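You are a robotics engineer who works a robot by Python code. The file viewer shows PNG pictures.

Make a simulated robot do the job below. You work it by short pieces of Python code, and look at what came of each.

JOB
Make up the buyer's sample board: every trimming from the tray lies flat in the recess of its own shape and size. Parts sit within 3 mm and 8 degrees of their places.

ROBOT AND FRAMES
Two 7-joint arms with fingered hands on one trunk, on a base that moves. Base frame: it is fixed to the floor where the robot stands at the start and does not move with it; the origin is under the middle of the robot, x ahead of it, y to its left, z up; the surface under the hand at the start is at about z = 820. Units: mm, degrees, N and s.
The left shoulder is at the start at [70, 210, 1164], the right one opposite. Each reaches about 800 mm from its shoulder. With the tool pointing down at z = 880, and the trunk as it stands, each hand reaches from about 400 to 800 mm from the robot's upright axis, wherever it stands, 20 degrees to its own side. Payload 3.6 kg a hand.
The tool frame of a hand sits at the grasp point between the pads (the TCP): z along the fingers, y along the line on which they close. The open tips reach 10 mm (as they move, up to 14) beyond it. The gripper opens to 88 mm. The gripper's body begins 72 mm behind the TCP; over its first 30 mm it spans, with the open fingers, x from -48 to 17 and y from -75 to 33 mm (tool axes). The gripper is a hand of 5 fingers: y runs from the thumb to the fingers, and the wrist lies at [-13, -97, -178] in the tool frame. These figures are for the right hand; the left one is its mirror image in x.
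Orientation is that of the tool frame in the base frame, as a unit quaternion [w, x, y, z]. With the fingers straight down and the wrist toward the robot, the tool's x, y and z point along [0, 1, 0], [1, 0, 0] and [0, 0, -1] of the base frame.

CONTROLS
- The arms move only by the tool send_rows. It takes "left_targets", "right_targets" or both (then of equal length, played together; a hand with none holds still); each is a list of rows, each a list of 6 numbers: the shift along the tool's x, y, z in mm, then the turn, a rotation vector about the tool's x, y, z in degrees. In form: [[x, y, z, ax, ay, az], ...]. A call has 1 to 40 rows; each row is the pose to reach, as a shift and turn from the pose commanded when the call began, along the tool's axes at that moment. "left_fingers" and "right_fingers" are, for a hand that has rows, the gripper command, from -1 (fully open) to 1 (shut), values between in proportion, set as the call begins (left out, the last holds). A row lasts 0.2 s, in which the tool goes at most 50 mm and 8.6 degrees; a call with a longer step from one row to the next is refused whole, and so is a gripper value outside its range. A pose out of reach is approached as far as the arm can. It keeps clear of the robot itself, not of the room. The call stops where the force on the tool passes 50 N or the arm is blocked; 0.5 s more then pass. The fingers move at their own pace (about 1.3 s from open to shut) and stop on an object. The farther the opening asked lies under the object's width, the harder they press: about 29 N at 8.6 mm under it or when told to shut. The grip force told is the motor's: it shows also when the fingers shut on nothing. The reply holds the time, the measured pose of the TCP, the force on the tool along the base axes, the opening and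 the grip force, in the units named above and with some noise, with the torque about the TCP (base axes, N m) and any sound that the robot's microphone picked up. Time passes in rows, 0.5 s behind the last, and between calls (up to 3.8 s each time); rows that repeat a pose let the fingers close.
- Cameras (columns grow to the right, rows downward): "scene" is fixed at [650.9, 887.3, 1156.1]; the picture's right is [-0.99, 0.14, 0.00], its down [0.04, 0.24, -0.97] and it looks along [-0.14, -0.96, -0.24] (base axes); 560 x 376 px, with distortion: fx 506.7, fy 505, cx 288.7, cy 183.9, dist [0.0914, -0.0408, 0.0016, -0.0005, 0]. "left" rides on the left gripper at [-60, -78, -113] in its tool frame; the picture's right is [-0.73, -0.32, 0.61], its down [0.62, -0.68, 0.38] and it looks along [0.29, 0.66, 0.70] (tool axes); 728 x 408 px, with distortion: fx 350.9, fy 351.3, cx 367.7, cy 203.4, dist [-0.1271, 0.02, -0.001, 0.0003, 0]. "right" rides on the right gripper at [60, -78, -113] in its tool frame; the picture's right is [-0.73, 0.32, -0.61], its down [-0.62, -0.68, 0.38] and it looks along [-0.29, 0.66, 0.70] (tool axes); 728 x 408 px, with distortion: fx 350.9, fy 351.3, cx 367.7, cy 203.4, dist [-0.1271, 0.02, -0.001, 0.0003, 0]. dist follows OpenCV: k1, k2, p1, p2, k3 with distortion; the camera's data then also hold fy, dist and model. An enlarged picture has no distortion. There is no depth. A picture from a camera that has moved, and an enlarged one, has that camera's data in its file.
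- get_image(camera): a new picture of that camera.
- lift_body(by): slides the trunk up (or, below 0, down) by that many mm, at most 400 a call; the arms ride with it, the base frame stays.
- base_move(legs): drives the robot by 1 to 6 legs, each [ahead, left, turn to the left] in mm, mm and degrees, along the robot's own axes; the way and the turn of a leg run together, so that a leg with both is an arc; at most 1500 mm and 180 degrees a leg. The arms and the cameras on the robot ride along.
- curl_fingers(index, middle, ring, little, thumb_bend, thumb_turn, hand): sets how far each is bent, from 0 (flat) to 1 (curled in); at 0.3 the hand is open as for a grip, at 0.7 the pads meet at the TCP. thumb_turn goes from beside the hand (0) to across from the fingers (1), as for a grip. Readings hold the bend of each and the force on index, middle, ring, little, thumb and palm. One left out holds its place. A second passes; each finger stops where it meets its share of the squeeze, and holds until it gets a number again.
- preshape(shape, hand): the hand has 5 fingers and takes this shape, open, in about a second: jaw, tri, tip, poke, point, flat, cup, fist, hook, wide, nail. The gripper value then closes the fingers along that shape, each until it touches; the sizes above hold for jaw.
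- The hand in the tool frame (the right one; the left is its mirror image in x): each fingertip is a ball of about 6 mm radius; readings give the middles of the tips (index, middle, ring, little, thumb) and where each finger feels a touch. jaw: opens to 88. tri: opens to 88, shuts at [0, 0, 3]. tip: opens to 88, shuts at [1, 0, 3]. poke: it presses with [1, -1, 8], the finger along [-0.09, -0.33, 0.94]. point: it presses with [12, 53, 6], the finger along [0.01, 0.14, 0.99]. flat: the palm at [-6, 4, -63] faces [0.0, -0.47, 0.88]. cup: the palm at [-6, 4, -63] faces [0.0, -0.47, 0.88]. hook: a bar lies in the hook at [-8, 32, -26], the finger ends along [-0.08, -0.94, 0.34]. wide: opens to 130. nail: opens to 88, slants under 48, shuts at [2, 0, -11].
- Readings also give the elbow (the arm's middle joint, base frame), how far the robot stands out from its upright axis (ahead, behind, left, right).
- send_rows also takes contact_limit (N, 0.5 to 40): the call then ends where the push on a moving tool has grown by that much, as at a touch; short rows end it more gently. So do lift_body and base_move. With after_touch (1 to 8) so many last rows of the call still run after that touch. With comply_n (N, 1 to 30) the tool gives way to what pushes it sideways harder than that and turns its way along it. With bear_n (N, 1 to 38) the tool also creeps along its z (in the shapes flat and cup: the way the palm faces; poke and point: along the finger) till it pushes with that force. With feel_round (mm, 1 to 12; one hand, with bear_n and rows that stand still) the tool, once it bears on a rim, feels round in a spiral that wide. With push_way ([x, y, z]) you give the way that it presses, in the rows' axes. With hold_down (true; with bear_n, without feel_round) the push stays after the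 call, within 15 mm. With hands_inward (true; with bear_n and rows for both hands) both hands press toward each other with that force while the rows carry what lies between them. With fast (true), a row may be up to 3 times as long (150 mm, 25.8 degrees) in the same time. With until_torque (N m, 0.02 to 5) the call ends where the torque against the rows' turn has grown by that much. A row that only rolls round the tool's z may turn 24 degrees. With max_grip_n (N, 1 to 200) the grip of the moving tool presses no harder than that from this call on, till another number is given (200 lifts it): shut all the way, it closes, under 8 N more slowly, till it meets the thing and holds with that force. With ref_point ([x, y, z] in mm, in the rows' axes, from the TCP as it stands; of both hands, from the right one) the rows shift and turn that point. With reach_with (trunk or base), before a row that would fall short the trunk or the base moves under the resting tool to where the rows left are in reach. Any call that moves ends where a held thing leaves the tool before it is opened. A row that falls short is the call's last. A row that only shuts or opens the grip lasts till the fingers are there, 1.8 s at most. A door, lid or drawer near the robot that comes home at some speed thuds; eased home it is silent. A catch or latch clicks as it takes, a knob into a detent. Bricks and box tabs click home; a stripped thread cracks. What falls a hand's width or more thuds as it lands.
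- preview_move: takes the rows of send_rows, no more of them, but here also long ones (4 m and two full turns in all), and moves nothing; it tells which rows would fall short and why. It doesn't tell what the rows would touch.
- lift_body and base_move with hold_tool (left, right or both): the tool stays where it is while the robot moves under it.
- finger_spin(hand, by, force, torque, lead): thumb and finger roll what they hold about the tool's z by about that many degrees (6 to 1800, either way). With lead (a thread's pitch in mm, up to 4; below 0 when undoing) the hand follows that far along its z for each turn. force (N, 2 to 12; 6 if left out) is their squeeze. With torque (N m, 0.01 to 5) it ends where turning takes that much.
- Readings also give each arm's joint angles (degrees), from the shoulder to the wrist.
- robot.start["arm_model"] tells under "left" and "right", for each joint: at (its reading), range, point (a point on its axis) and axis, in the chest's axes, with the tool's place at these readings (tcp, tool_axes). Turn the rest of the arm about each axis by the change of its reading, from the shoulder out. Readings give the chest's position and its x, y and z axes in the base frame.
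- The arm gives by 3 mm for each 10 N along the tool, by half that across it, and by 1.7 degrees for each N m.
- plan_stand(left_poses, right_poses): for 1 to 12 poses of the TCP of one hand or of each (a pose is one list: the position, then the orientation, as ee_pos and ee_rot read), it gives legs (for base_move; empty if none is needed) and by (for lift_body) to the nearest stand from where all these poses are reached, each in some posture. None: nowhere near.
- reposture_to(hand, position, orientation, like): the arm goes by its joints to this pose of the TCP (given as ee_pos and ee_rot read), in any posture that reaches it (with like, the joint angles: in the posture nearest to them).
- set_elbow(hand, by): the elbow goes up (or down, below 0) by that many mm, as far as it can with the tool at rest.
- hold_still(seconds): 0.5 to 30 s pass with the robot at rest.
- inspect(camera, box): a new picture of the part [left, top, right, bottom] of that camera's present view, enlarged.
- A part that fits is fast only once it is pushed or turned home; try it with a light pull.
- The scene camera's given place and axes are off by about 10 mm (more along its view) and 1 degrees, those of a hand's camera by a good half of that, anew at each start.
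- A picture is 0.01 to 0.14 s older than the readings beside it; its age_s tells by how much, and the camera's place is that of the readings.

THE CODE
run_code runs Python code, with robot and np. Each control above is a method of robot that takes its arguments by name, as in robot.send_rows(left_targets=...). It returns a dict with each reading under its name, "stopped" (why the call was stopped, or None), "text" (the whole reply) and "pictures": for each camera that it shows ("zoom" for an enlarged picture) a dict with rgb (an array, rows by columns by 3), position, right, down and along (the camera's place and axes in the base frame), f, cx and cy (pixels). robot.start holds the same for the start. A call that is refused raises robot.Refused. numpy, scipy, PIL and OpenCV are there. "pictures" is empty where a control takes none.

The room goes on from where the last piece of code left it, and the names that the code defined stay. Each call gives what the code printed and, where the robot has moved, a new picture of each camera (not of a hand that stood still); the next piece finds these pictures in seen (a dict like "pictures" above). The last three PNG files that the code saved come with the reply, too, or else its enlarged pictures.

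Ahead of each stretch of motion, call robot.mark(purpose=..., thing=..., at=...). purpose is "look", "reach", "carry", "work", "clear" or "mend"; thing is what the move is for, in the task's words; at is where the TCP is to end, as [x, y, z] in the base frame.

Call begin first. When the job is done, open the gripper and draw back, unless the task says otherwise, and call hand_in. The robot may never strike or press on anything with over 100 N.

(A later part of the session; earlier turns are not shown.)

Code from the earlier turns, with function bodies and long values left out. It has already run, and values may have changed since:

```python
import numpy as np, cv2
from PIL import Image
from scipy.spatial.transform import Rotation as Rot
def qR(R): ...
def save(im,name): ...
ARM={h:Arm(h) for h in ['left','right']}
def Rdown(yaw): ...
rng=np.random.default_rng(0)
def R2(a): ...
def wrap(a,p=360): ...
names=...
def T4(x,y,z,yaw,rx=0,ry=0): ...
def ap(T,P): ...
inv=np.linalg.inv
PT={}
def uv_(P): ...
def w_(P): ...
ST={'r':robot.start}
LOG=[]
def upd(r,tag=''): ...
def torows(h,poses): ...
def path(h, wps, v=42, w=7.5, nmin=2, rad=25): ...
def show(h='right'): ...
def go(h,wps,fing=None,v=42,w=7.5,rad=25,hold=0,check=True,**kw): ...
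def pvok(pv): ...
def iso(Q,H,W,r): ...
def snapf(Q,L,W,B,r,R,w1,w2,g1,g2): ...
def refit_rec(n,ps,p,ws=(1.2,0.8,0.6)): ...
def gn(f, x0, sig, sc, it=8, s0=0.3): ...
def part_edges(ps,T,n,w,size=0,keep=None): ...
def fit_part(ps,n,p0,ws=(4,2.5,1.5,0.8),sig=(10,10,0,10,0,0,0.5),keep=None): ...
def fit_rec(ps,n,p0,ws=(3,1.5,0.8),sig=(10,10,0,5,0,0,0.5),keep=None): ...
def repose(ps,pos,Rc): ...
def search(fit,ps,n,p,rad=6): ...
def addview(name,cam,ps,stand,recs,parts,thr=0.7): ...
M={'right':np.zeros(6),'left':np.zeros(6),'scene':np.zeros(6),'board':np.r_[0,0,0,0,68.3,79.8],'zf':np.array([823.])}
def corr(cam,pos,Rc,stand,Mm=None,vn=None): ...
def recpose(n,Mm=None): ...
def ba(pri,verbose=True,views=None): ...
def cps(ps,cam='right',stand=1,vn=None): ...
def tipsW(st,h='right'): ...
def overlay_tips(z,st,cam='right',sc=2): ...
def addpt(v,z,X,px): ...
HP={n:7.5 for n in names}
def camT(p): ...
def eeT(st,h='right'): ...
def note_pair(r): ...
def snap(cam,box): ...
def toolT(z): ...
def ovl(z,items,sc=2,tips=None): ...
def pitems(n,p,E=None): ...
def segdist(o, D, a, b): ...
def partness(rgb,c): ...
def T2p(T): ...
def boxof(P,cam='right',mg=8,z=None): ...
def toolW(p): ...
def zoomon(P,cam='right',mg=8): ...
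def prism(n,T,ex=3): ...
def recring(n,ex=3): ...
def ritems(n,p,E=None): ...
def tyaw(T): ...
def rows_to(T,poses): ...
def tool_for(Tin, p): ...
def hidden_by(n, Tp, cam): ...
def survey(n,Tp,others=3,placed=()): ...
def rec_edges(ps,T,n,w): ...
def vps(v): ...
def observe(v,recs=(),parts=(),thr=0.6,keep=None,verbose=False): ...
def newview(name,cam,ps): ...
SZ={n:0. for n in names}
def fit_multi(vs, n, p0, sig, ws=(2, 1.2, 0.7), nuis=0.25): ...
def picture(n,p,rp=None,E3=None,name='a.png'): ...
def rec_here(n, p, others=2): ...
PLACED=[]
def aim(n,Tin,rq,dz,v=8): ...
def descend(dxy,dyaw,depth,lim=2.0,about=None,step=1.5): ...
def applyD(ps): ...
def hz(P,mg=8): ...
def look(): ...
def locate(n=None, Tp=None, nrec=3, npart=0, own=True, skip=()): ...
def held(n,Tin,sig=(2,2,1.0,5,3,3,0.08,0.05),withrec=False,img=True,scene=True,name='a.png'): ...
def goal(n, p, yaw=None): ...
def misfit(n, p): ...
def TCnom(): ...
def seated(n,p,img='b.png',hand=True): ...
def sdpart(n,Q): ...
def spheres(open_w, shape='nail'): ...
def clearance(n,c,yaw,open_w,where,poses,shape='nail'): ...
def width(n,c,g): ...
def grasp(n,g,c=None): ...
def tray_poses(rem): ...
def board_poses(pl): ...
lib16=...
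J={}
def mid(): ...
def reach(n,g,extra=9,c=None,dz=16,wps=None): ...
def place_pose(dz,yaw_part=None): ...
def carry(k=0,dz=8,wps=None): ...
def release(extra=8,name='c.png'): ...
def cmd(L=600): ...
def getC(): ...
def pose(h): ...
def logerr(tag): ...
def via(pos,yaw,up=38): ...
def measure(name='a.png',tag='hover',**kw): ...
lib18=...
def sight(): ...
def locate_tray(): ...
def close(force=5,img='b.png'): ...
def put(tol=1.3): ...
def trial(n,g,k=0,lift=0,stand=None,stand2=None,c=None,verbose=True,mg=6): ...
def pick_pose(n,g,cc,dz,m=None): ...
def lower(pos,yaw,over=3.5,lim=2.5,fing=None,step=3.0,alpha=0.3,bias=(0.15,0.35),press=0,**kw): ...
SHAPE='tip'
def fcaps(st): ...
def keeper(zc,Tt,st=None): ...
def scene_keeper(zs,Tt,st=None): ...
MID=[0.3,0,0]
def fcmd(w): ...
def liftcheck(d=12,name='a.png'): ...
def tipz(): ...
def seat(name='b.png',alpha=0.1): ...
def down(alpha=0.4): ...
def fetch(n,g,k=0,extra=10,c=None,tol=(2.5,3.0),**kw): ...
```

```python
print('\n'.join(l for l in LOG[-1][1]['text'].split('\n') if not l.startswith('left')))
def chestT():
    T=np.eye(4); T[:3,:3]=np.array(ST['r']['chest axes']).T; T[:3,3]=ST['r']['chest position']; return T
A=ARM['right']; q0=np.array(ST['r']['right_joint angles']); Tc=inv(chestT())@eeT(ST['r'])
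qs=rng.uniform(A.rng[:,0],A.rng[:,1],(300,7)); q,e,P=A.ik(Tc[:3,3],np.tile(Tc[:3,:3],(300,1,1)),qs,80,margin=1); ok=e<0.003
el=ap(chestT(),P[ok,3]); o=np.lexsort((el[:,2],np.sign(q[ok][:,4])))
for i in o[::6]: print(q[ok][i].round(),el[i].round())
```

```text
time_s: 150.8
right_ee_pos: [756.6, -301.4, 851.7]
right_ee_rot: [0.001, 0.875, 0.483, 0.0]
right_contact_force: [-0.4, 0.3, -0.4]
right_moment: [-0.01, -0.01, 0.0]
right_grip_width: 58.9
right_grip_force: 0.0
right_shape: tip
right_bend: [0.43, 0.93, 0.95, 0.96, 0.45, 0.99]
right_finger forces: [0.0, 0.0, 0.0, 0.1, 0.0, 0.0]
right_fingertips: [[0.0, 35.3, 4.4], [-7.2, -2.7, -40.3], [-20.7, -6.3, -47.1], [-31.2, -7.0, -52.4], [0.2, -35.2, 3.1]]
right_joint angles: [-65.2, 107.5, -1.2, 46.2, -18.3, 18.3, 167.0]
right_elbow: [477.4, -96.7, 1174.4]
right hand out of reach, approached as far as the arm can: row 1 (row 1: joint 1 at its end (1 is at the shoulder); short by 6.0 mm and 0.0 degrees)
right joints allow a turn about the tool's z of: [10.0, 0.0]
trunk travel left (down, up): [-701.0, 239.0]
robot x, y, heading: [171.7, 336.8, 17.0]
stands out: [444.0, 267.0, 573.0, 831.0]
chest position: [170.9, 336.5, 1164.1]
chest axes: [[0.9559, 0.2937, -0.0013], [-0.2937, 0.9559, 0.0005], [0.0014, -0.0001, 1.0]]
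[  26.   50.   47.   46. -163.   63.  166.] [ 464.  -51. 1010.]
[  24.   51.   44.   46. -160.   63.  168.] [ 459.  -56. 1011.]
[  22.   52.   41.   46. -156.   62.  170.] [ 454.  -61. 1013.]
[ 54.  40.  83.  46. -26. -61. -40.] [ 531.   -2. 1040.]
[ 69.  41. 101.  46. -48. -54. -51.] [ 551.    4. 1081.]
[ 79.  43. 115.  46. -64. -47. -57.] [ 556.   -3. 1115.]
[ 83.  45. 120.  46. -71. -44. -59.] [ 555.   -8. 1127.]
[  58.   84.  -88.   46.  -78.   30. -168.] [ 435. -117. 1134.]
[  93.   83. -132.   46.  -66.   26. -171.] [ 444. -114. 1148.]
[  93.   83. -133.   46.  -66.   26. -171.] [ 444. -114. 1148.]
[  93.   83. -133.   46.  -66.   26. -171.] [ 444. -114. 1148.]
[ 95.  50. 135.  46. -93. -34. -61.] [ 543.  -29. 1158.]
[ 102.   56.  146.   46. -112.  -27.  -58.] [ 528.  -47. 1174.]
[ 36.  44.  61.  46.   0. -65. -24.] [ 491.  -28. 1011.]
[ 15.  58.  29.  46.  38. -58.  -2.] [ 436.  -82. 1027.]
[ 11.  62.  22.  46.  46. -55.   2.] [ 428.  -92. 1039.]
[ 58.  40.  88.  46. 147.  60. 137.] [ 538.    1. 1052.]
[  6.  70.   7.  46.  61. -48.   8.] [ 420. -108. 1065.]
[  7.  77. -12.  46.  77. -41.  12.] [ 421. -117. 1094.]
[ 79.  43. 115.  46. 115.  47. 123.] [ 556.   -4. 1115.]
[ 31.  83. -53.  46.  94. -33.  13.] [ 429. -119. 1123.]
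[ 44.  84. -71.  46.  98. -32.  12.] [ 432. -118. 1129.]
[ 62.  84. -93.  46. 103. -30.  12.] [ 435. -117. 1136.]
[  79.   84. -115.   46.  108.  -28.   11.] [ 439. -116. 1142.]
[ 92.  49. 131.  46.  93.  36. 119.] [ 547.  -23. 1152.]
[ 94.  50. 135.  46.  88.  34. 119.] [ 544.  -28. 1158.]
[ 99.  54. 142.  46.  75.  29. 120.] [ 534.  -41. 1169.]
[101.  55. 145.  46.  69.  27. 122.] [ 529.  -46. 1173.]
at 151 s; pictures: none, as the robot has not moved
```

```python
tgt=np.r_[w_([660,-20]),935.]; yw=-30
rows=torows('right',path('right',[(np.r_[getC()[:2,3]+0.1*(tgt[:2]-getC()[:2,3]),890],-32),(tgt,yw)],rad=40)); print(robot.preview_move(right_targets=rows)['text'].split('\n')[0])
Tt=np.eye(4); Tt[:3,:3]=Rdown(yw); Tt[:3,3]=tgt; Tc=inv(chestT())@Tt
qa,e,_=A.ik(Tc[:3,3],Tc[None,:3,:3],q0,80,margin=1); print(qa.round(),e)
for like in ([60,90,-95,80,100,-35,12],[75,95,-105,85,80,-40,30]):
    qb,e,_=A.ik(Tc[:3,3],Tc[None,:3,:3],like,80); print(qb.round(),e)
    t,R,P,_=A.fk(qa+np.linspace(0,1,11)[:,None]*(qb-qa)); print(uv_(ap(chestT(),t)).round().T)
```

```text
every row is in reach
[[ -0. 130. -66. 104. -20.  -4. 168.]] [0.]
[[ 62. 121. -87. 104.  70. -36.  48.]] [0.]
[[660. 673. 682. 688. 690. 688. 685. 679. 673. 666. 660.]
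 [-20. -26. -34. -43. -52. -59. -62. -61. -53. -40. -20.]
 [935. 948. 958. 966. 970. 970. 967. 960. 951. 942. 935.]]
[[ 80. 121. -95. 104.  67. -45.  42.]] [0.]
[[660. 676. 687. 693. 694. 691. 685. 678. 672. 665. 660.]
 [-20. -29. -41. -55. -67. -77. -81. -78. -67. -47. -20.]
 [935. 953. 969. 979. 985. 984. 977. 967. 955. 943. 935.]]
at 151 s; pictures: scene
```

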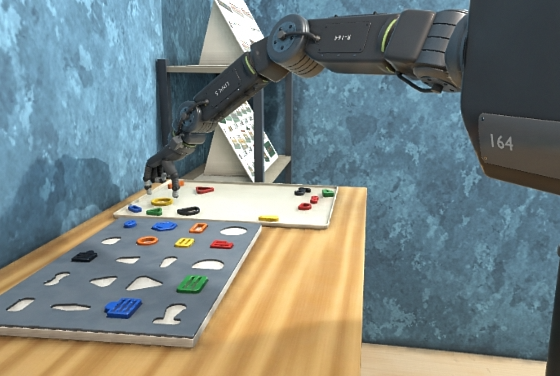

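```python
robot.mark(purpose='mend',thing='arm posture, to reach the large yellow ring',at=tgt.round().tolist())
go('right',[(np.r_[getC()[:2,3]+0.1*(tgt[:2]-getC()[:2,3]),890],-32),(tgt,yw)],rad=40)
t2=np.r_[w_([770,-50]),915.]; Tt=np.eye(4); Tt[:3,:3]=Rdown(-32); Tt[:3,3]=t2; Tc=inv(chestT())@Tt
qa=np.array(ST['r']['right_joint angles']); qb,e,_=A.ik(Tc[:3,3],Tc[None,:3,:3],[65,95,-90,75,90,-38,20],80); print(qa,qb.round(),e)
t,R,P,_=A.fk(qa+np.linspace(0,1,11)[:,None]*(qb-qa)); U=uv_(ap(chestT(),t)); print(U.round().T)
if U[:,0].max()<800 and U[:,2].min()>895:
    robot.mark(purpose='mend',thing='arm posture, to reach the large yellow ring',at=t2.round().tolist())
    r=upd(robot.reposture_to(hand='right',position=t2.tolist(),orientation=[float(x) for x in qR(Rdown(-32))],like=qb[0].tolist()),'reposture'); show()
```

```text
t=152.9 right pos [ 623.5 -217.4  934.9] yaw -29.99 z-axis [-0.0001  0.0002] F [-0.3, 0.9, -0.7] w 58.9 gf 0.0 q [1.2, 130.4, -67.1, 104.5, -11.3, -3.8, 158.7] stop None
[  1.2 130.4 -67.1 104.5 -11.3  -3.8 158.7] [[ 67. 100. -87.  70.  84. -38.  28.]] [0.]
[[ 657.  682.  701.  715.  725.  733.  738.  744.  751.  759.  770.]
 [ -18.  -38.  -58.  -78.  -95. -107. -112. -109.  -97.  -77.  -50.]
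 [ 937.  947.  955.  958.  957.  951.  942.  932.  922.  916.  915.]]
t=155.4 right pos [ 719.3 -278.5  914.9] yaw -32.01 z-axis [0. 0.] F [-0.6, 0.1, 0.4] w 58.9 gf 0.0 q [62.2, 100.2, -83.9, 70.8, 84.3, -37.4, 28.7] stop None
at 155 s; pictures: scene, right
```

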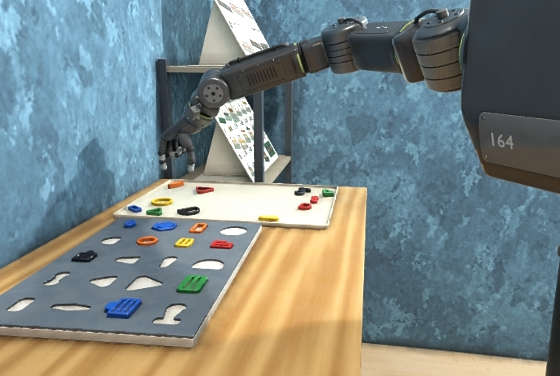

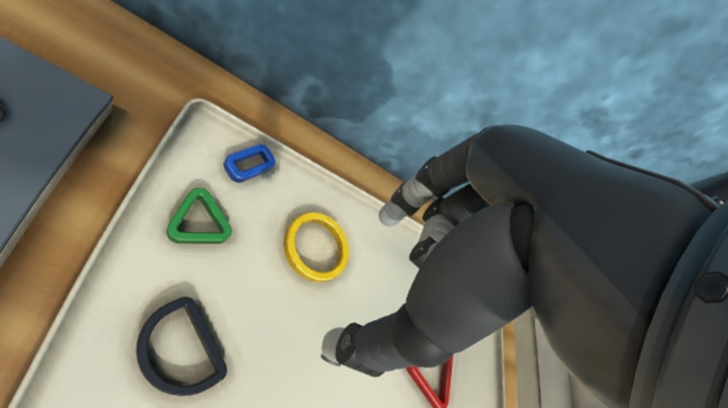

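```python
def go(h,wps,fing=None,v=42,w=7.5,rad=25,hold=0,check=True,below=0,**kw):
    rows=torows(h,path(h,wps,v,w,rad=rad)); rows+=[rows[-1]]*hold
    a={h+'_targets':rows}
    if check:
        ex=torows(h,[(np.array(wps[-1][0])-[0,0,below*u],Rdown(wps[-1][1])) for u in (0.35,0.7,1)]) if below else []
        pv=robot.preview_move(**{h+'_targets':rows+ex})
        if not pvok(pv): print('PREVIEW:',len(rows),pv['text'].split('\n')[0]); raise RuntimeError('preview')
    if fing is not None: a[h+'_fingers']=fing
    r=upd(robot.send_rows(**a,**kw),'go'); show(h)
    for l in r['text'].split('\n'):
        if 'out of reach' in l or 'sound' in l or 'left the' in l: print('  !!',l)
    if r['stopped']: raise RuntimeError(r['stopped'])
    return r
exec(lib16[lib16.index('def reach'):lib16.index('def sight')].replace('rad=30,hold=1','rad=30,hold=1,below=24'))
exec(lib16[lib16.index('def carry'):lib16.index('def measure')].replace('rad=30,hold=1','rad=30,hold=1,below=15'))
if trial('yring',-32,k=27) and fetch('yring',-32,k=27,wps=lambda pos,yaw:[(pos+[-3,2,25],yaw),(pos,yaw)]): put()
```

```text
yring -32 27 pick -15 place -5 lift 0   True 
room (np.float64(18.48147039857165), 'rim') (np.float64(21.04140815873738), 'oloop')
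t=156.7 right pos [ 760.5 -304.4  849.9] yaw -32.31 z-axis [0. 0.] F [0.4, -1.2, -0.7] w 58.9 gf 0.1 q [57.6, 82.7, -86.7, 42.6, 103.3, -31.3, 9.5] stop None
  locate [('p', 'yring', 238), ('p', 'bloop', 135), ('p', 'gtri', 212)] [ 0.88  0.87 -0.93  0.04  0.03 -0.09] res 0.045 sd [0.09 0.07 0.12]
  ERR over part: seen-cmd [1.78 1.72 1.12] read-cmd [1.41 1.48 1.36] yaw -0.04 axis [-0.0028  0.0031]
  part seen [0.09 0.06 0.   0.  ] 0.03 0.78
  to go [ -1.65  -1.23 -16.86] 0.05
  lower t=159.2 stop=stopped in row 10 /10 asked [ -0.98  -0.9  -15.74] F [-0.1, 0.0, 0.6] ff [0.3, 0.1, 0.1, 0.1, 0.0, 0.0] w 58.6 tips [[0.0, 35.3, 4.4], [0.2, -35.2, 3.1]]
  locate [('p', 'yring', 185), ('p', 'bloop', 147), ('p', 'gtri', 212)] [ 0.27 -0.12 -0.55  0.03  0.03 -0.08] res 0.039 sd [0.1  0.07 0.14]
  ERR down: seen-cmd [2.41 1.32 0.57] read-cmd [ 1.58 -1.14  1.36] yaw -0.04 axis [-0.0027  0.001 ]
  grasp point in tool [-0.48 -0.92  9.52] tips mid [0.1 0.  3.8]
  close t=161.2 w 44.3 gf 5.0 ff [7.0, 0.0, 0.0, 0.0, 4.4, 0.1] tips [[0.8, 28.6, 2.8], [0.6, -29.3, 1.7]] touch [[0.8, 27.1, 6.8], None, None, None, [-0.5, -23.9, 1.8]]
  held yring moved [ 0.37 -0.35  0.52  0.   -0.22  0.07] tilt [-0.2  0.1] [(0.06, 0.48), (0.06, 0.68)] sd [0.1  0.17 0.21 0.  ] in tool [0.01 0.25 9.27]
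t=163.9 right pos [610.8 -44.9 855. ] yaw -22.46 z-axis [0. 0.] F [3.2, -1.0, 1.3] w 38.7 gf 4.3 q [60.9, 110.7, -98.2, 129.1, 27.5, -47.4, 91.8] stop None
  locate [('r', 'blackD', 142), ('r', 'redD', 45), ('p', 'ghook', 161), ('p', 'yglide', 138), ('r', 'yring', 75)] [-0.16  0.47 -1.65 -0.17 -0.53 -0.02] res 0.107 sd [0.1  0.07 0.15]
  ERR hover: seen-cmd [1.51 0.97 0.29] read-cmd [ 0.84 -0.95  1.5 ] yaw -0.01 axis [ 0.0127 -0.0005]
  held yring moved [-4.87  2.77 -2.2   0.   -3.64 -6.68] tilt [-4.  -7.5] [(0.12, 0.57), (0.19, 0.28)] sd [0.16 0.18 0.29 0.  ] in tool [ 0.7  -5.34 11.41]
  part-rec [-2.69  3.64  5.52] 0.0 worst 4.36
  tips [[1.1, 24.1, 3.6], [0.4, -24.6, 2.2]] [[0.3, 20.1, 4.4], None, None, None, None]
at 165 s; pictures: scene, right, s.png, b.png, a.png
```

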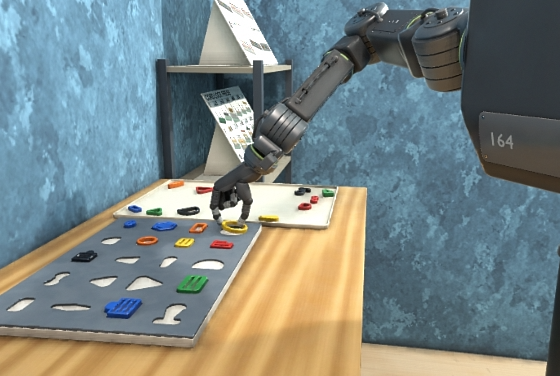

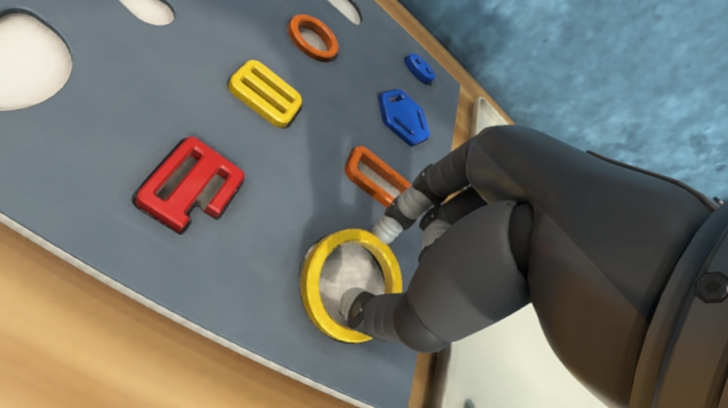

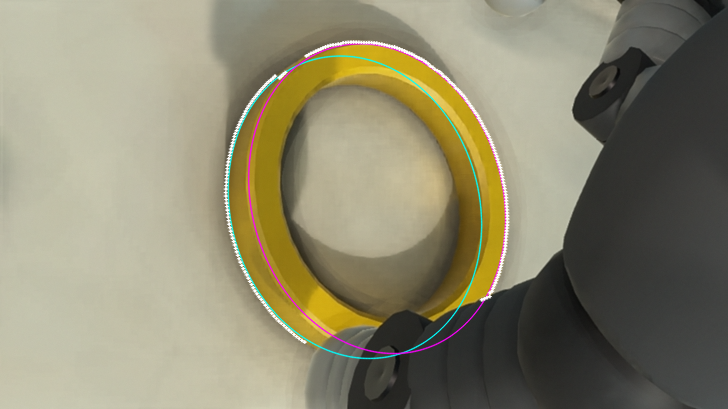

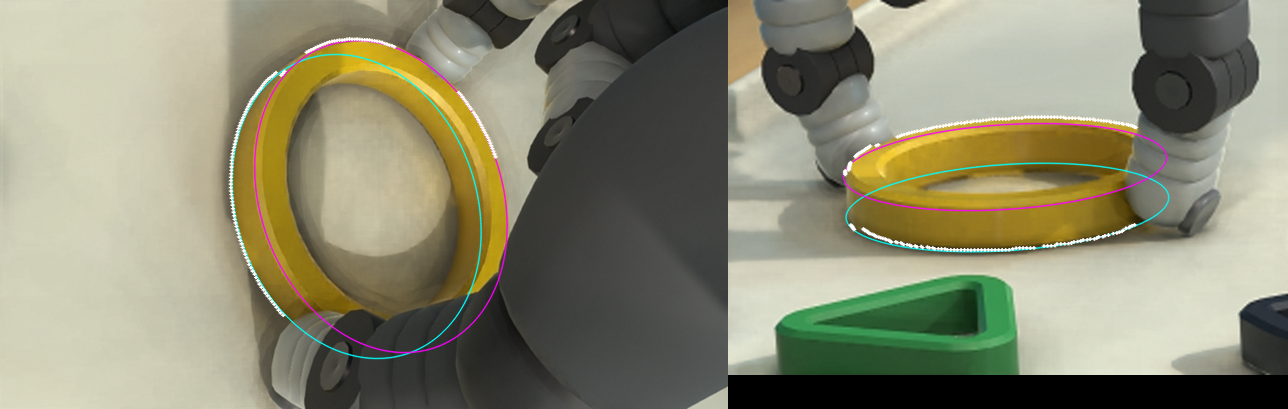

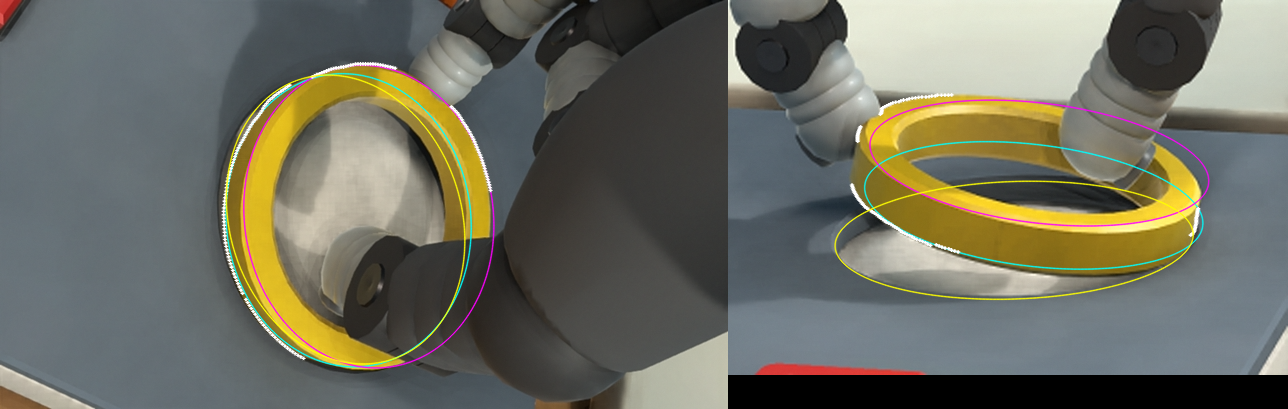

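```python
print('\n'.join(l for l in LOG[-1][1]['text'].split('\n') if not l.startswith('left')))
r=robot.get_image(camera='right'); print({k:v for k,v in r.items() if k!='pictures'})
save(cv2.resize(robot.inspect(camera='right',box=[280,190,460,380])['pictures']['zoom']['rgb'],None,fx=2,fy=2,interpolation=cv2.INTER_CUBIC),'a.png')
save(cv2.resize(robot.inspect(camera='scene',box=[200,195,275,245])['pictures']['zoom']['rgb'],None,fx=2,fy=2,interpolation=cv2.INTER_CUBIC),'b.png')
```

```text
time_s: 163.9
right_ee_pos: [611.6, -45.8, 856.5]
right_ee_rot: [0.001, 0.832, 0.556, 0.001]
right_contact_force: [3.2, -1.0, 1.3]
right_moment: [0.02, -0.01, -0.01]
right_grip_width: 38.7
right_grip_force: 4.3
right_shape: tip
right_bend: [0.53, 1.0, 1.0, 1.0, 0.52, 1.0]
right_finger forces: [2.7, 0.0, 0.1, 0.1, 0.0, 0.0]
right_fingertips: [[1.1, 24.1, 3.6], [-7.4, -2.5, -47.8], [-20.6, -4.3, -54.6], [-31.6, -5.3, -58.4], [0.4, -24.6, 2.2]]
right_touch: [[0.3, 20.1, 4.4], -, -, -, -]
right_joint angles: [60.9, 110.7, -98.2, 129.1, 27.5, -47.4, 91.8]
right_elbow: [315.7, -150.3, 1202.8]
right joints allow a turn about the tool's z of: [40.0, -40.0]
trunk travel left (down, up): [-701.0, 239.0]
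robot x, y, heading: [171.7, 336.8, 17.0]
stands out: [444.0, 267.0, 573.0, 569.0]
chest position: [168.2, 336.0, 1166.6]
chest axes: [[0.9559, 0.2937, -0.0007], [-0.2937, 0.9559, 0.0], [0.0007, 0.0002, 1.0]]
{'stopped': None, 'text': 'taken', 'taken': ''}
at 168 s; pictures: a.png, b.png
```

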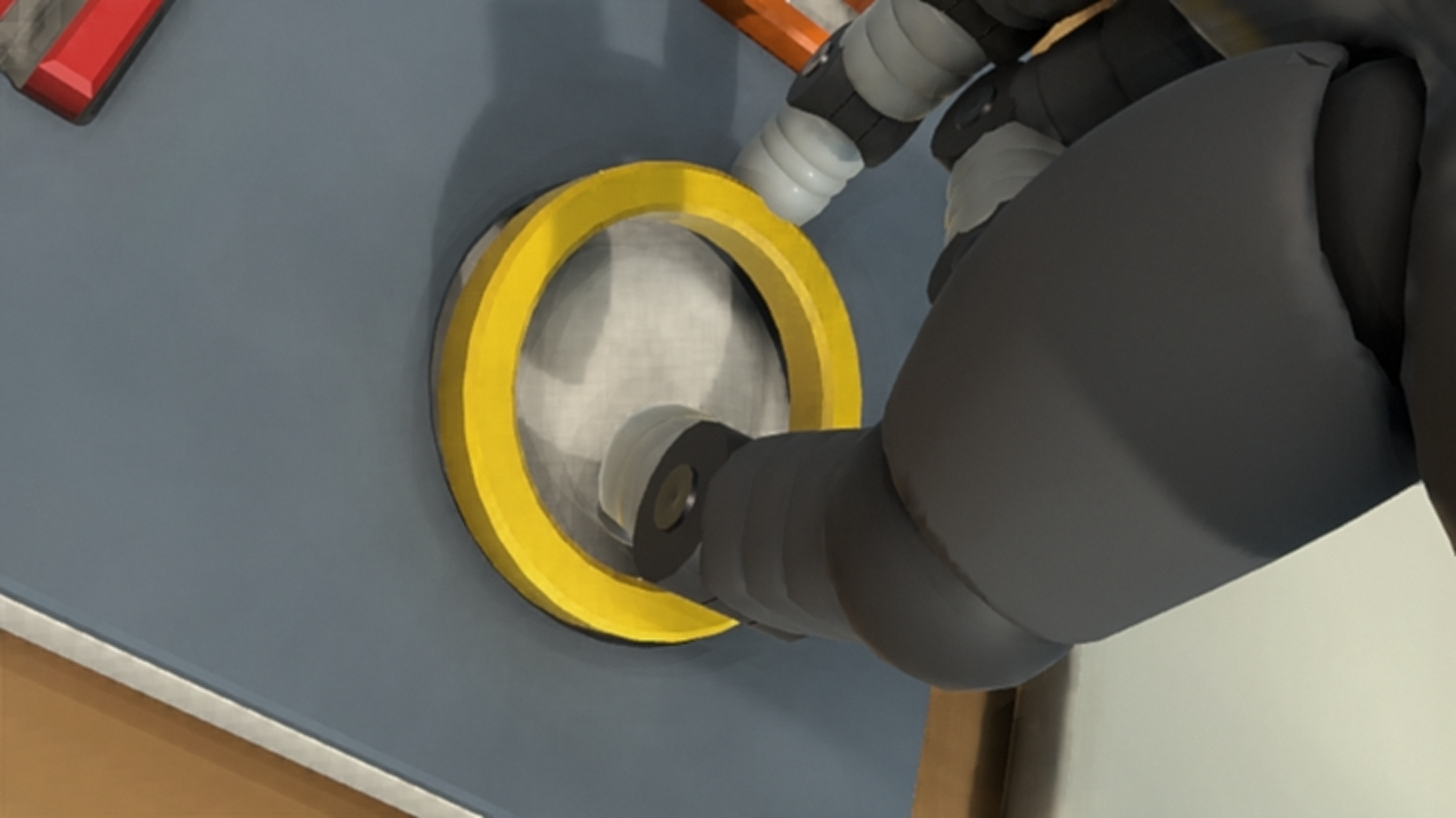

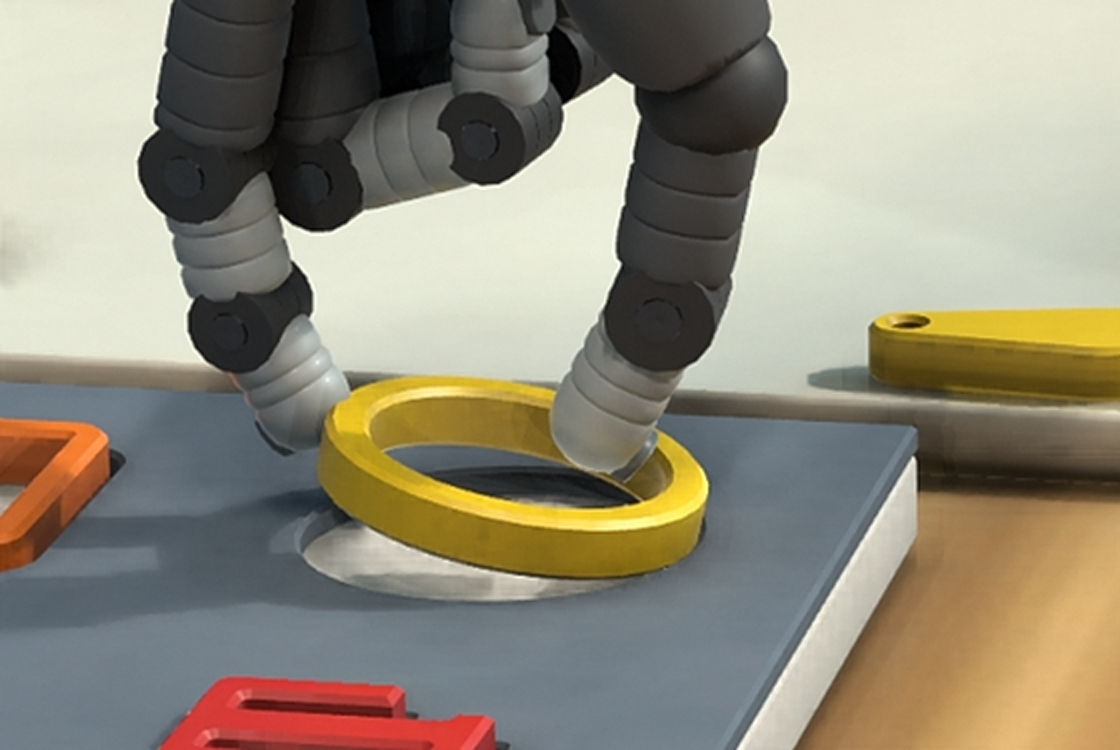

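```python
n='yring'; robot.mark(purpose='mend',thing='large yellow ring, to settle in its recess',at=[611,-45,855])
r=upd(robot.send_rows(right_targets=[[0]*6]*2,right_fingers=fcmd(50)),'open'); show(); print(r['right_fingertips'],r['right_finger forces'])
J['p']=np.r_[recpose(n),0,0]; Tt=look(); locate(n,T4(*J['p'])); q=seated(n,J['p'],'c.png')
```

```text
t=170.8 right pos [610.4 -44.5 855.1] yaw -22.46 z-axis [0. 0.] F [0.1, -0.2, 0.1] w 52.1 gf 0.1 q [60.9, 110.7, -97.9, 128.8, 28.1, -47.2, 91.3] stop None
[[-0.4, 31.0, 4.5], [-7.5, -2.5, -40.4], [-21.3, -5.6, -45.9], [-30.9, -6.3, -51.6], [-0.7, -32.4, 2.9]] [0.0, 0.0, 0.0, 0.0, 0.0, 0.0]
  locate [('r', 'blackD', 142), ('r', 'redD', 43), ('p', 'ghook', 161), ('p', 'yglide', 138), ('r', 'yring', 0)] [-0.59  0.76 -1.05 -0.12 -0.44 -0.04] res 0.108 sd [0.14 0.08 0.22]
  SEATED? yring part-rec [-0.06 -1.39 -3.1 ] 0.0 tilt [-0.   0.4] [(0.05, 0.42), (0.03, 0.49)] sd [0.13 0.19 0.2  0.   0.38 0.27]
at 171 s; pictures: scene, right, c.png
```

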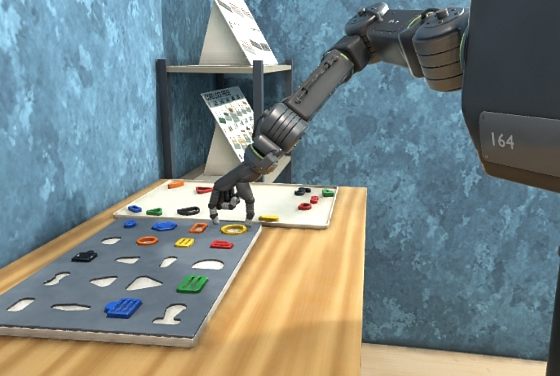

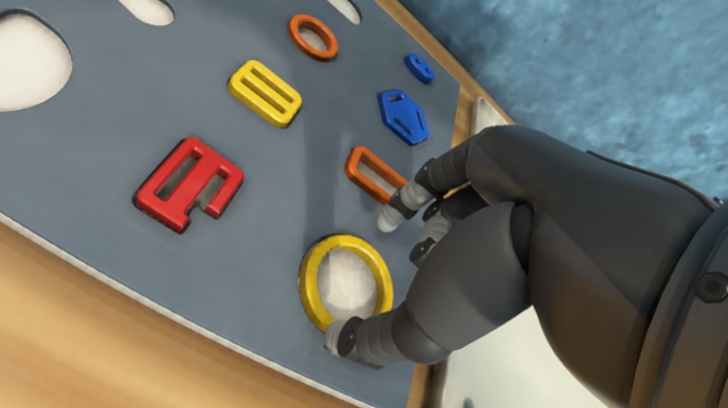

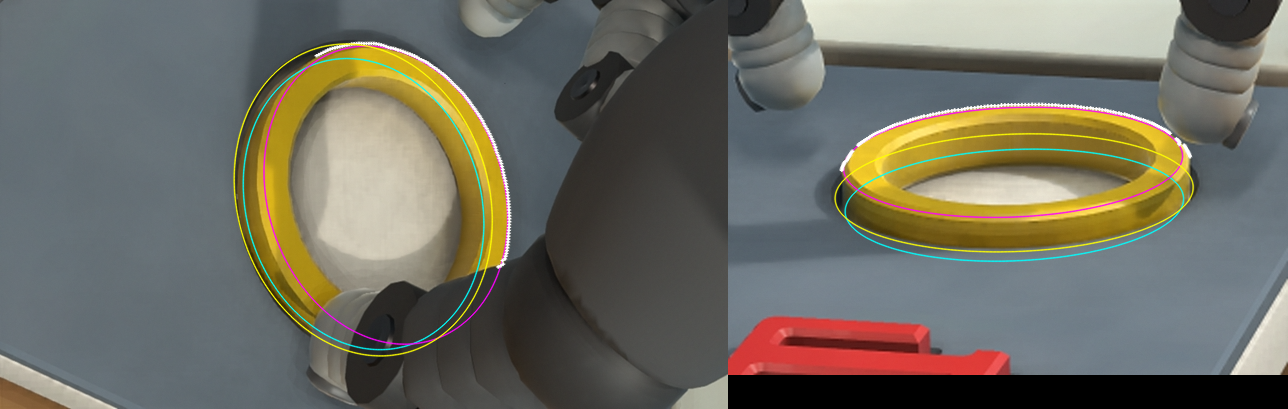

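```python
def board_check(ms=None):
    out={}
    for m in ms or [m for m in names if m not in PLACED and m!='yring']:
        zs=cps([zoomon(recring(m),'scene',8)],'scene'); q,e,fr,_=fit_rec(zs,m,recpose(m),ws=(4,2,1),sig=(3,3,0,1,0,0,0.05)); out[m]=q
        print(m,(q[:4]-recpose(m))[[0,1,3]].round(2),round(e,2),round(fr,2))
    return out
bc=board_check()
```

```text
bloop [-0.05  0.1  -0.06] 0.02 0.89
dumb [-0.11  0.27  0.03] 0.03 0.86
redD [-0.17  0.15  0.03] 0.04 0.89
toggle [-0.13  0.24 -0.01] 0.03 0.91
gtri [-0.17  0.15 -0.03] 0.03 0.9
trap [-0.12  0.36 -0.07] 0.05 0.89
rtri [-0.08  0.08 -0.01] 0.03 0.93
pull [-0.06  0.06  0.04] 0.03 0.9
snap [-0.07  0.11 -0.04] 0.03 0.89
blackD [-0.1   0.2  -0.05] 0.04 0.94
at 171 s; pictures: 982_zoom.png, 983_zoom.png, 984_zoom.png
```

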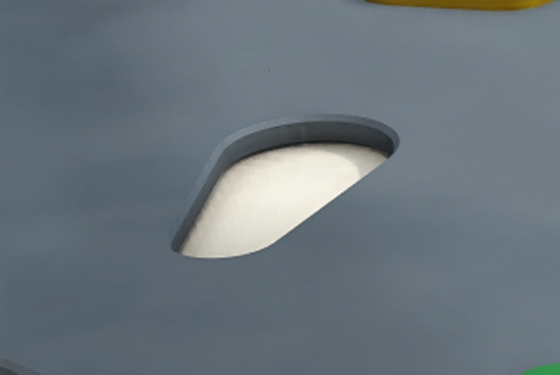

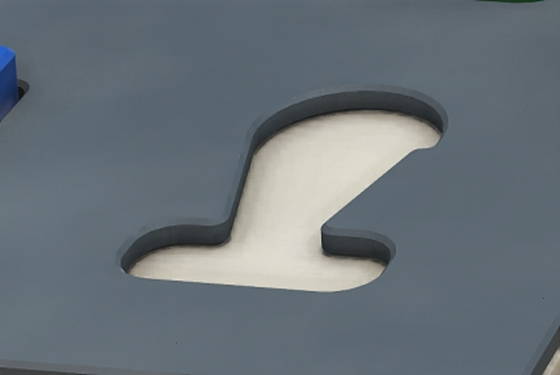

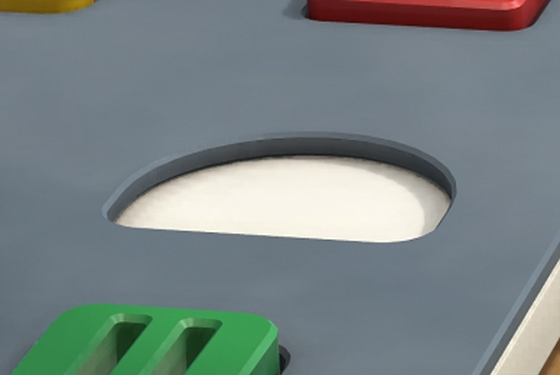

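```python
PLACED.append('yring'); PT['yring'][:4]=q[:4]
TAU=-1.6
def Rdown(yaw):
    c,s_=np.cos(np.radians(yaw)),np.sin(np.radians(yaw))
    return np.array([[-s_,c,0],[c,s_,0],[0,0,-1.]]).T@Rot.from_euler('x',TAU,degrees=True).as_matrix()
def pick_pose(n,g,cc,dz,m=None):
    p=PT[n]; yaw=wrap(p[3]+g); m=np.r_[MID[:2],3.5]
    return np.r_[p[:2]+R2(p[3])@cc,M['zf'][0]+dz+tipz()-3.5]-Rdown(yaw)@m,yaw
def tipz(): return -4.7 if SHAPE=='nail' else 9.7
def down(alpha=0.5,press=1.8):
    n=J['n']; pos,yaw=pick_pose(n,J['g'],J['cc'],0); w0=ST['r']['right_grip_width']
    lower(pos,yaw,fing=None if -2<w0-J['open']<4 else fcmd(J['open']+(1 if w0>J['open'] else 0)),alpha=alpha,bias=(0.4,0.5),press=press,over=6)
    Tt=locate_tray(); logerr('down'); g=ap(inv(Tt),np.r_[PT[n][:2]+R2(PT[n][3])@J['cc'],M['zf'][0]])
    print('  grasp point in tool',g.round(2),'tips mid',mid().round(1),'tip heights',(ap(Tt,np.array(ST['r']['right_fingertips'])[[0,4]])[:,2]-M['zf'][0]).round(1)); return g
exec(lib18[lib18.index('def close'):lib18.index('def fetch')].replace('bear_n=2','bear_n=4').replace('force=5','force=6'))
def tipheights(): return ap(inv(J['Tin']),np.array(ST['r']['right_fingertips'])[[0,4]]).round(1).tolist()
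if trial('gtri',0) and fetch('gtri',0,k=None,extra=9): print('tips in part frame',tipheights())
```

```text
gtri 0 0 pick 23 place 0 lift 0   True 
room (np.float64(13.975633376583577), 'bloop') (np.float64(60.30546420545437), 'block')
t=173.1 right pos [ 771.  -224.3  850.2] yaw 5.72 z-axis [0.0273 0.0029] F [-1.1, -0.8, 0.1] w 52.1 gf 0.1 q [54.8, 84.4, -85.2, 48.2, 141.1, -34.9, -50.6] stop None
  locate [('p', 'gtri', 190), ('p', 'oval', 79), ('p', 'hex', 93)] [-0.4   0.64  0.41  0.05  0.05  0.02] res 0.068 sd [0.14 0.09 0.16]
  ERR over part: seen-cmd [ 0.6  -2.27 -0.2 ] read-cmd [ 0.55 -3.76 -1.75] yaw -0.08 axis [0.0282 0.0089]
  part seen [-0.06  0.03  0.    0.21] 0.03 0.89
  to go [ -0.17   2.28 -16.35] 0.31
  lower t=175.6 stop=None/12 asked [ -0.27   0.64 -16.55] F [0.9, -0.3, 2.6] ff [0.1, 0.0, 0.0, 0.0, 3.1, 0.0] w 42.1 tips [[-0.5, 26.5, 3.0], [0.3, -27.6, 1.7]]
  locate [('p', 'gtri', 173), ('p', 'oval', 57), ('p', 'hex', 78)] [-1.49 -0.11  0.32  0.03  0.02  0.06] res 0.058 sd [0.15 0.09 0.15]
  ERR down: seen-cmd [-0.28 -0.79  2.78] read-cmd [-0.93 -2.23  1.96] yaw -0.03 axis [0.0279 0.0064]
  grasp point in tool [ 0.51  0.54 11.04] tips mid [-0.1 -0.6  2.4] tip heights [8.8 8.5]
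  close t=177.5 w 28.1 gf 6.0 ff [5.6, 0.0, 0.0, 0.0, 9.4, 0.0] tips [[-0.2, 17.2, 2.6], [0.1, -24.2, 2.0]] touch [[0.5, 13.4, 3.5], None, None, None, [0.7, -23.1, 4.7]]
  held gtri moved [-3.05 -0.77  0.57  2.36 -0.66 -0.79] tilt [-0.7 -0.8] [(0.02, 0.58), (0.05, 0.75)] sd [0.15 0.11 0.2  0.37] in tool [ 0.87 -2.46 10.79]
tips in part frame [[19.5, -2.0, 8.4], [-21.9, -0.0, 8.5]]
at 178 s; pictures: scene, right, s.png, b.png
```

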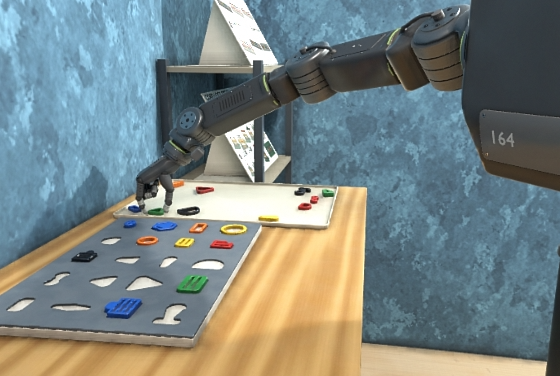

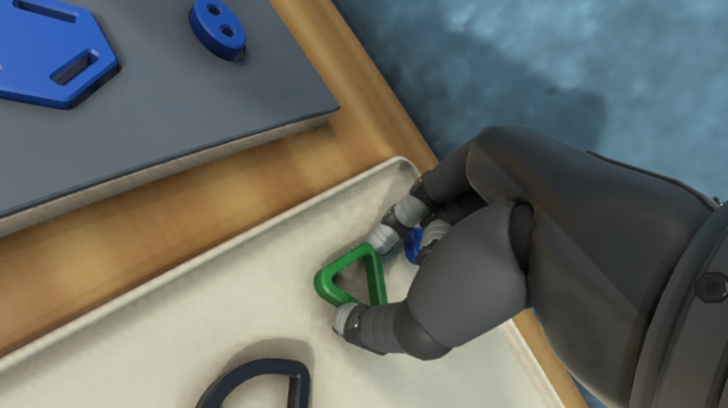

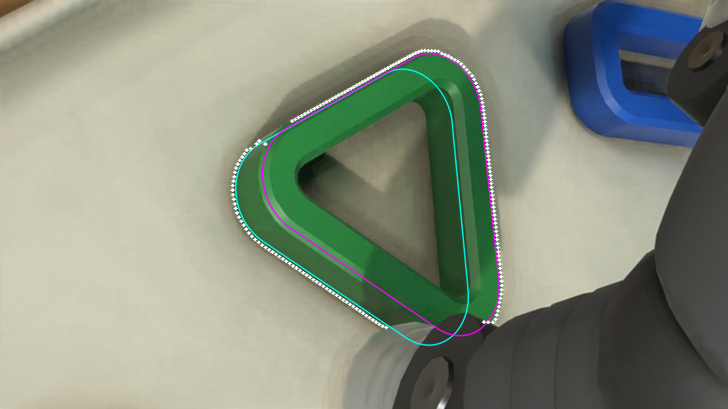

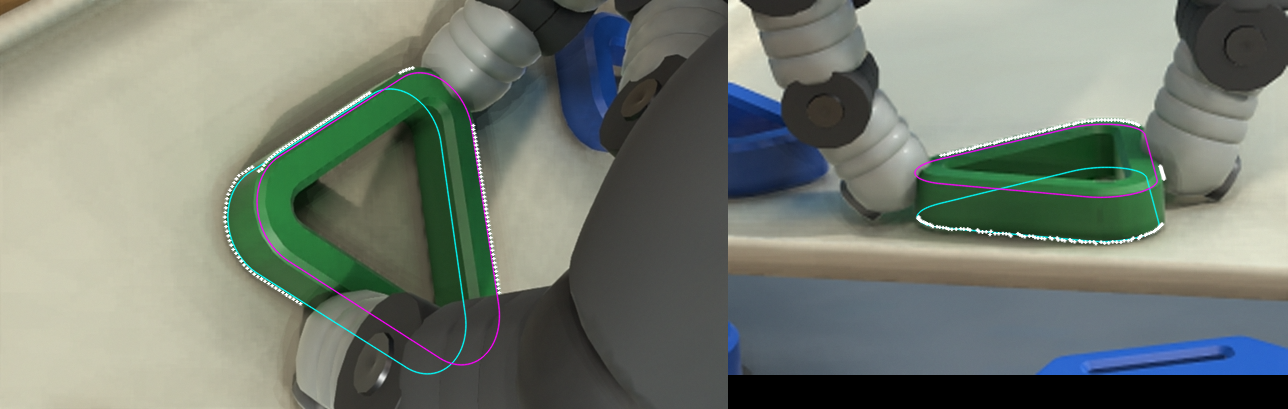

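```python
def liftcheck(d=12,name='a.png'):
    n=J['n']; r=upd(robot.send_rows(right_targets=[[0,0,-d*u,0,0,0] for u in (0.45,1)]),'lift')
    print(f"  lift t={r['time_s']} stop {r['stopped']} w {r['right_grip_width']} ff {r['right_finger forces']} tips {np.array(r['right_fingertips'])[[0,4]].tolist()} touch {r.get('right_touch')}")
    Tt=look(); ST['D']=np.eye(4)
    # the hand picture alone, then with the fixed camera for the tilt
    B=prism(n,Tt@J['Tin']); zc=hz(B); zs=cps([zoomon(B,'scene',6)],'scene'); Tp=Tt@J['Tin']
    p,st,Es,sd=fit_multi([(zc,keeper(zc[0],Tt),1),(zs,scene_keeper(zs[0],Tt),1)],n,np.r_[T2p(Tp),SZ[n],HP[n]],(2,2,0.5,5,5,5,.05,.05),ws=(3,2,1,0.7),nuis=2.0)
    print('  held moved',(p[:6]-T2p(Tp)).round(2),'tilt',p[4:6].round(1),st,'sd',sd[:6].round(2)); ST['zc']=zc; ST['zs']=zs; ST['Es']=Es; picture(n,p,name=name)
    J['Tin']=inv(Tt)@T4(*p[:6]); return p
p=liftcheck()
if np.hypot(*p[4:6])<3:
    carry(0); print(tipheights(),ST['r'].get('right_touch'))
    if np.hypot(*J['p'][4:6])<7: put()
```

```text
lift t=179.0 stop stopped in row 2 (right hand): the held thing left the tool; the commanded pose is now the measured one w 13.8 ff [0.0, 0.0, 0.0, 0.0, 0.1, 0.0] tips [[0.1, 10.8, 4.1], [-0.4, -15.8, 2.1]] touch None
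  held moved [ 0.61  4.97 -0.    2.02 -3.   -7.49] tilt [-3.7 -8.4] [(0.07, 0.44), (0.13, 0.05)] sd [0.31 0.16 0.48 0.56 1.61 1.47]
at 179 s; pictures: scene, right, a.png
```

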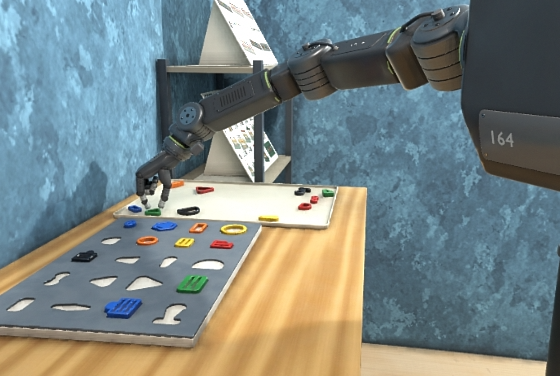

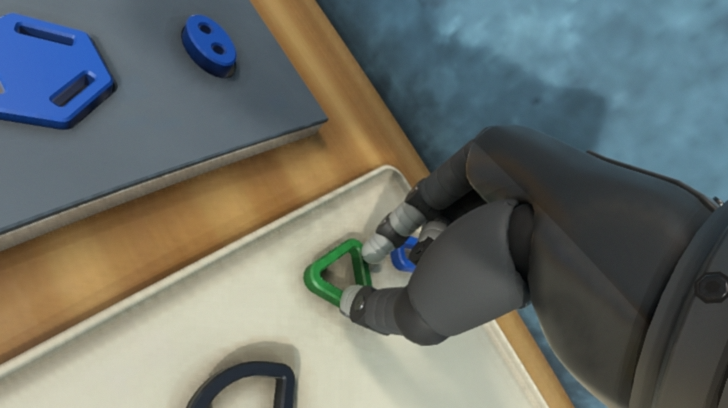

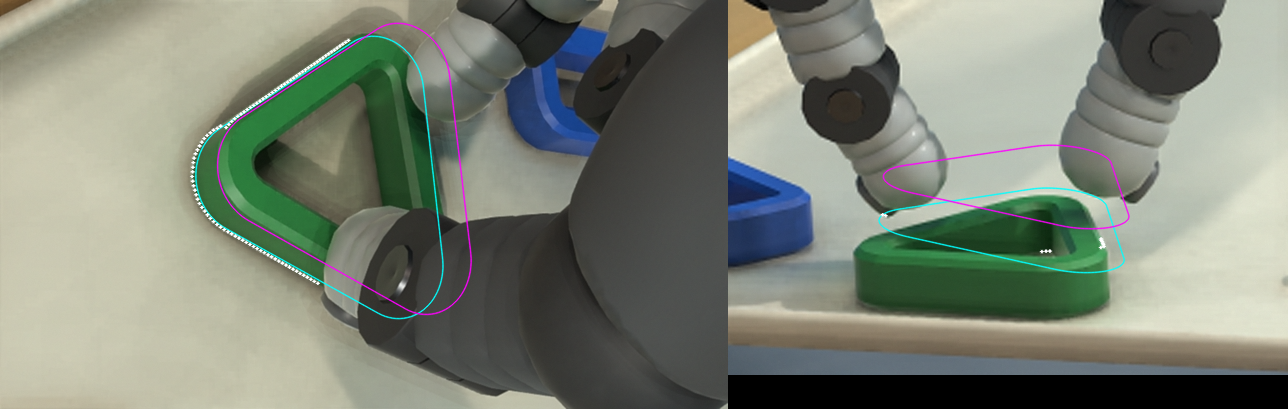

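```python
im=np.array(Image.open('b.png'))[:330,728:]
save(cv2.resize(im,None,fx=2.5,fy=2.5,interpolation=cv2.INTER_CUBIC),'c.png')
for tag,l in LOG[-4:]: print(tag,l['time_s'],l['right_ee_pos'],l['right_contact_force'],l['right_fingertips'][0],l['right_fingertips'][4],l.get('right_touch'),l['right_finger forces'],l['right_bend'])
```

```text
go 173.1 [771.6, -228.1, 848.5] [-1.1, -0.8, 0.1] [-0.4, 31.0, 4.5] [-0.7, -32.4, 2.9] None [0.0, 0.0, 0.0, 0.0, 0.0, 0.0] [0.47, 0.93, 0.95, 0.96, 0.47, 1.0]
lower 175.6 [770.1, -226.1, 834.2] [0.9, -0.3, 2.6] [-0.5, 26.5, 3.0] [0.3, -27.6, 1.7] [None, None, None, None, [2.5, -30.6, 8.7]] [0.1, 0.0, 0.0, 0.0, 3.1, 0.0] [0.51, 0.93, 0.95, 0.96, 0.5, 1.0]
close 177.5 [770.5, -226.2, 834.2] [-0.6, -0.4, 4.0] [-0.2, 17.2, 2.6] [0.1, -24.2, 2.0] [[0.5, 13.4, 3.5], None, None, None, [0.7, -23.1, 4.7]] [5.6, 0.0, 0.0, 0.0, 9.4, 0.0] [0.6, 0.99, 0.99, 1.0, 0.55, 1.0]
lift 179.0 [771.6, -224.9, 845.3] [0.1, 0.2, -0.5] [0.1, 10.8, 4.1] [-0.4, -15.8, 2.1] None [0.0, 0.0, 0.0, 0.0, 0.1, 0.0] [0.64, 0.93, 0.95, 0.96, 0.61, 1.0]
at 179 s; pictures: c.png
```

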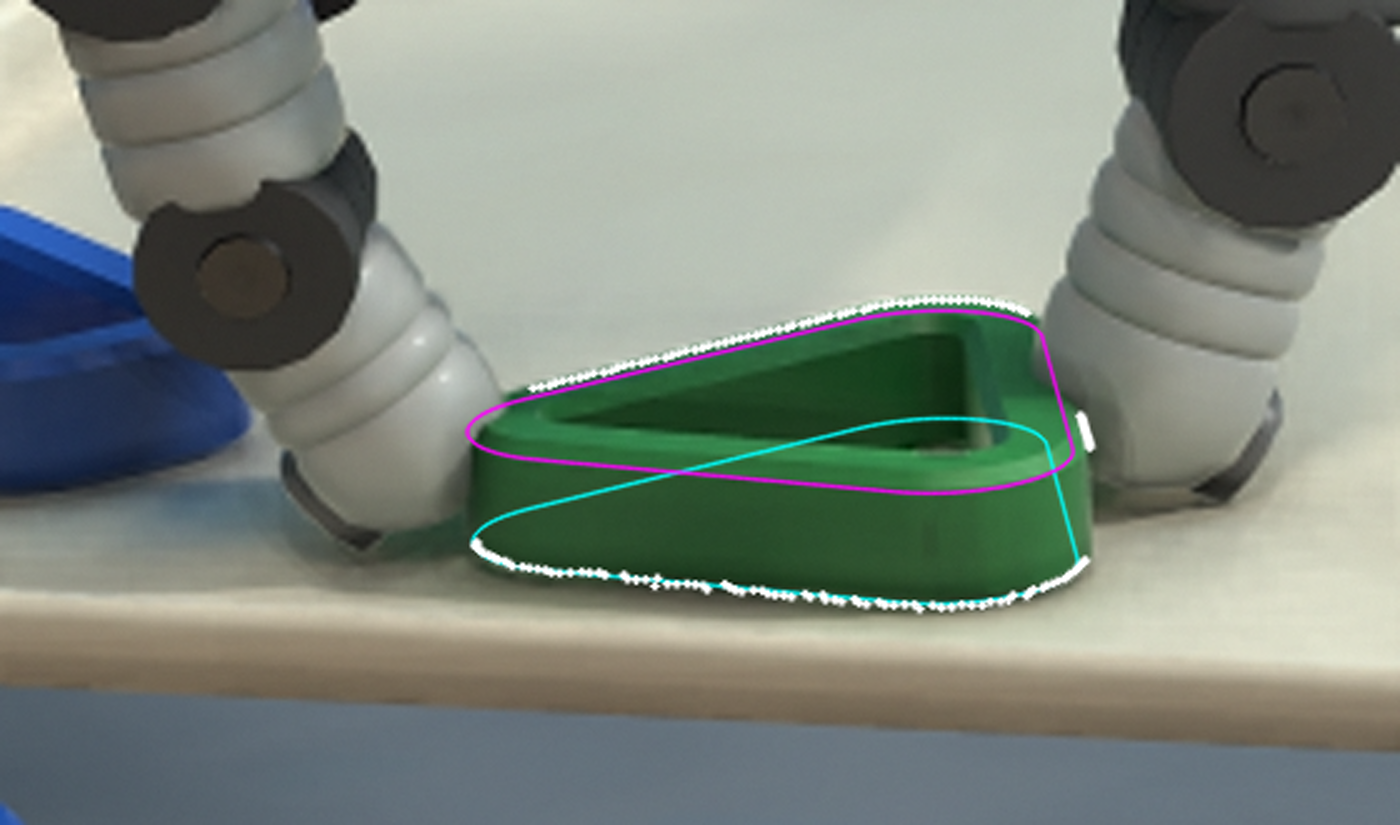

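```python
def refind(n,p0=None,ws=(5,3,1.5,0.8),name='a.png'):
    Tt=look(); Tt=locate(None,None,nrec=1,npart=3,skip=(n,)); p0=PT[n][:4] if p0 is None else p0
    B=prism(n,T4(*p0),7); zc=hz(B); zs=cps([zoomon(B,'scene',6)],'scene')
    p,st,Es,sd=fit_multi([(zc,keeper(zc[0],Tt),1),(zs,scene_keeper(zs[0],Tt),1)],n,np.r_[p0,0,0,SZ[n],HP[n]],(5,5,0.3,10,0,0,.05,.05),ws=ws,nuis=0.5)
    print('  refind',(p[:4]-PT[n][:4]).round(2),st); ST['zc']=zc; ST['zs']=zs; ST['Es']=Es; picture(n,p,name=name); return p
p=refind('gtri')
```

```text
locate [('p', 'oval', 79), ('p', 'hex', 97)] [-0.78  0.12  1.03  0.03 -0.   -0.02] res 0.059 sd [0.31 0.21 0.33]
  refind [2.66 2.47 0.25 4.93] [(0.04, 0.58), (0.08, 0.99)]
at 179 s; pictures: a.png
```

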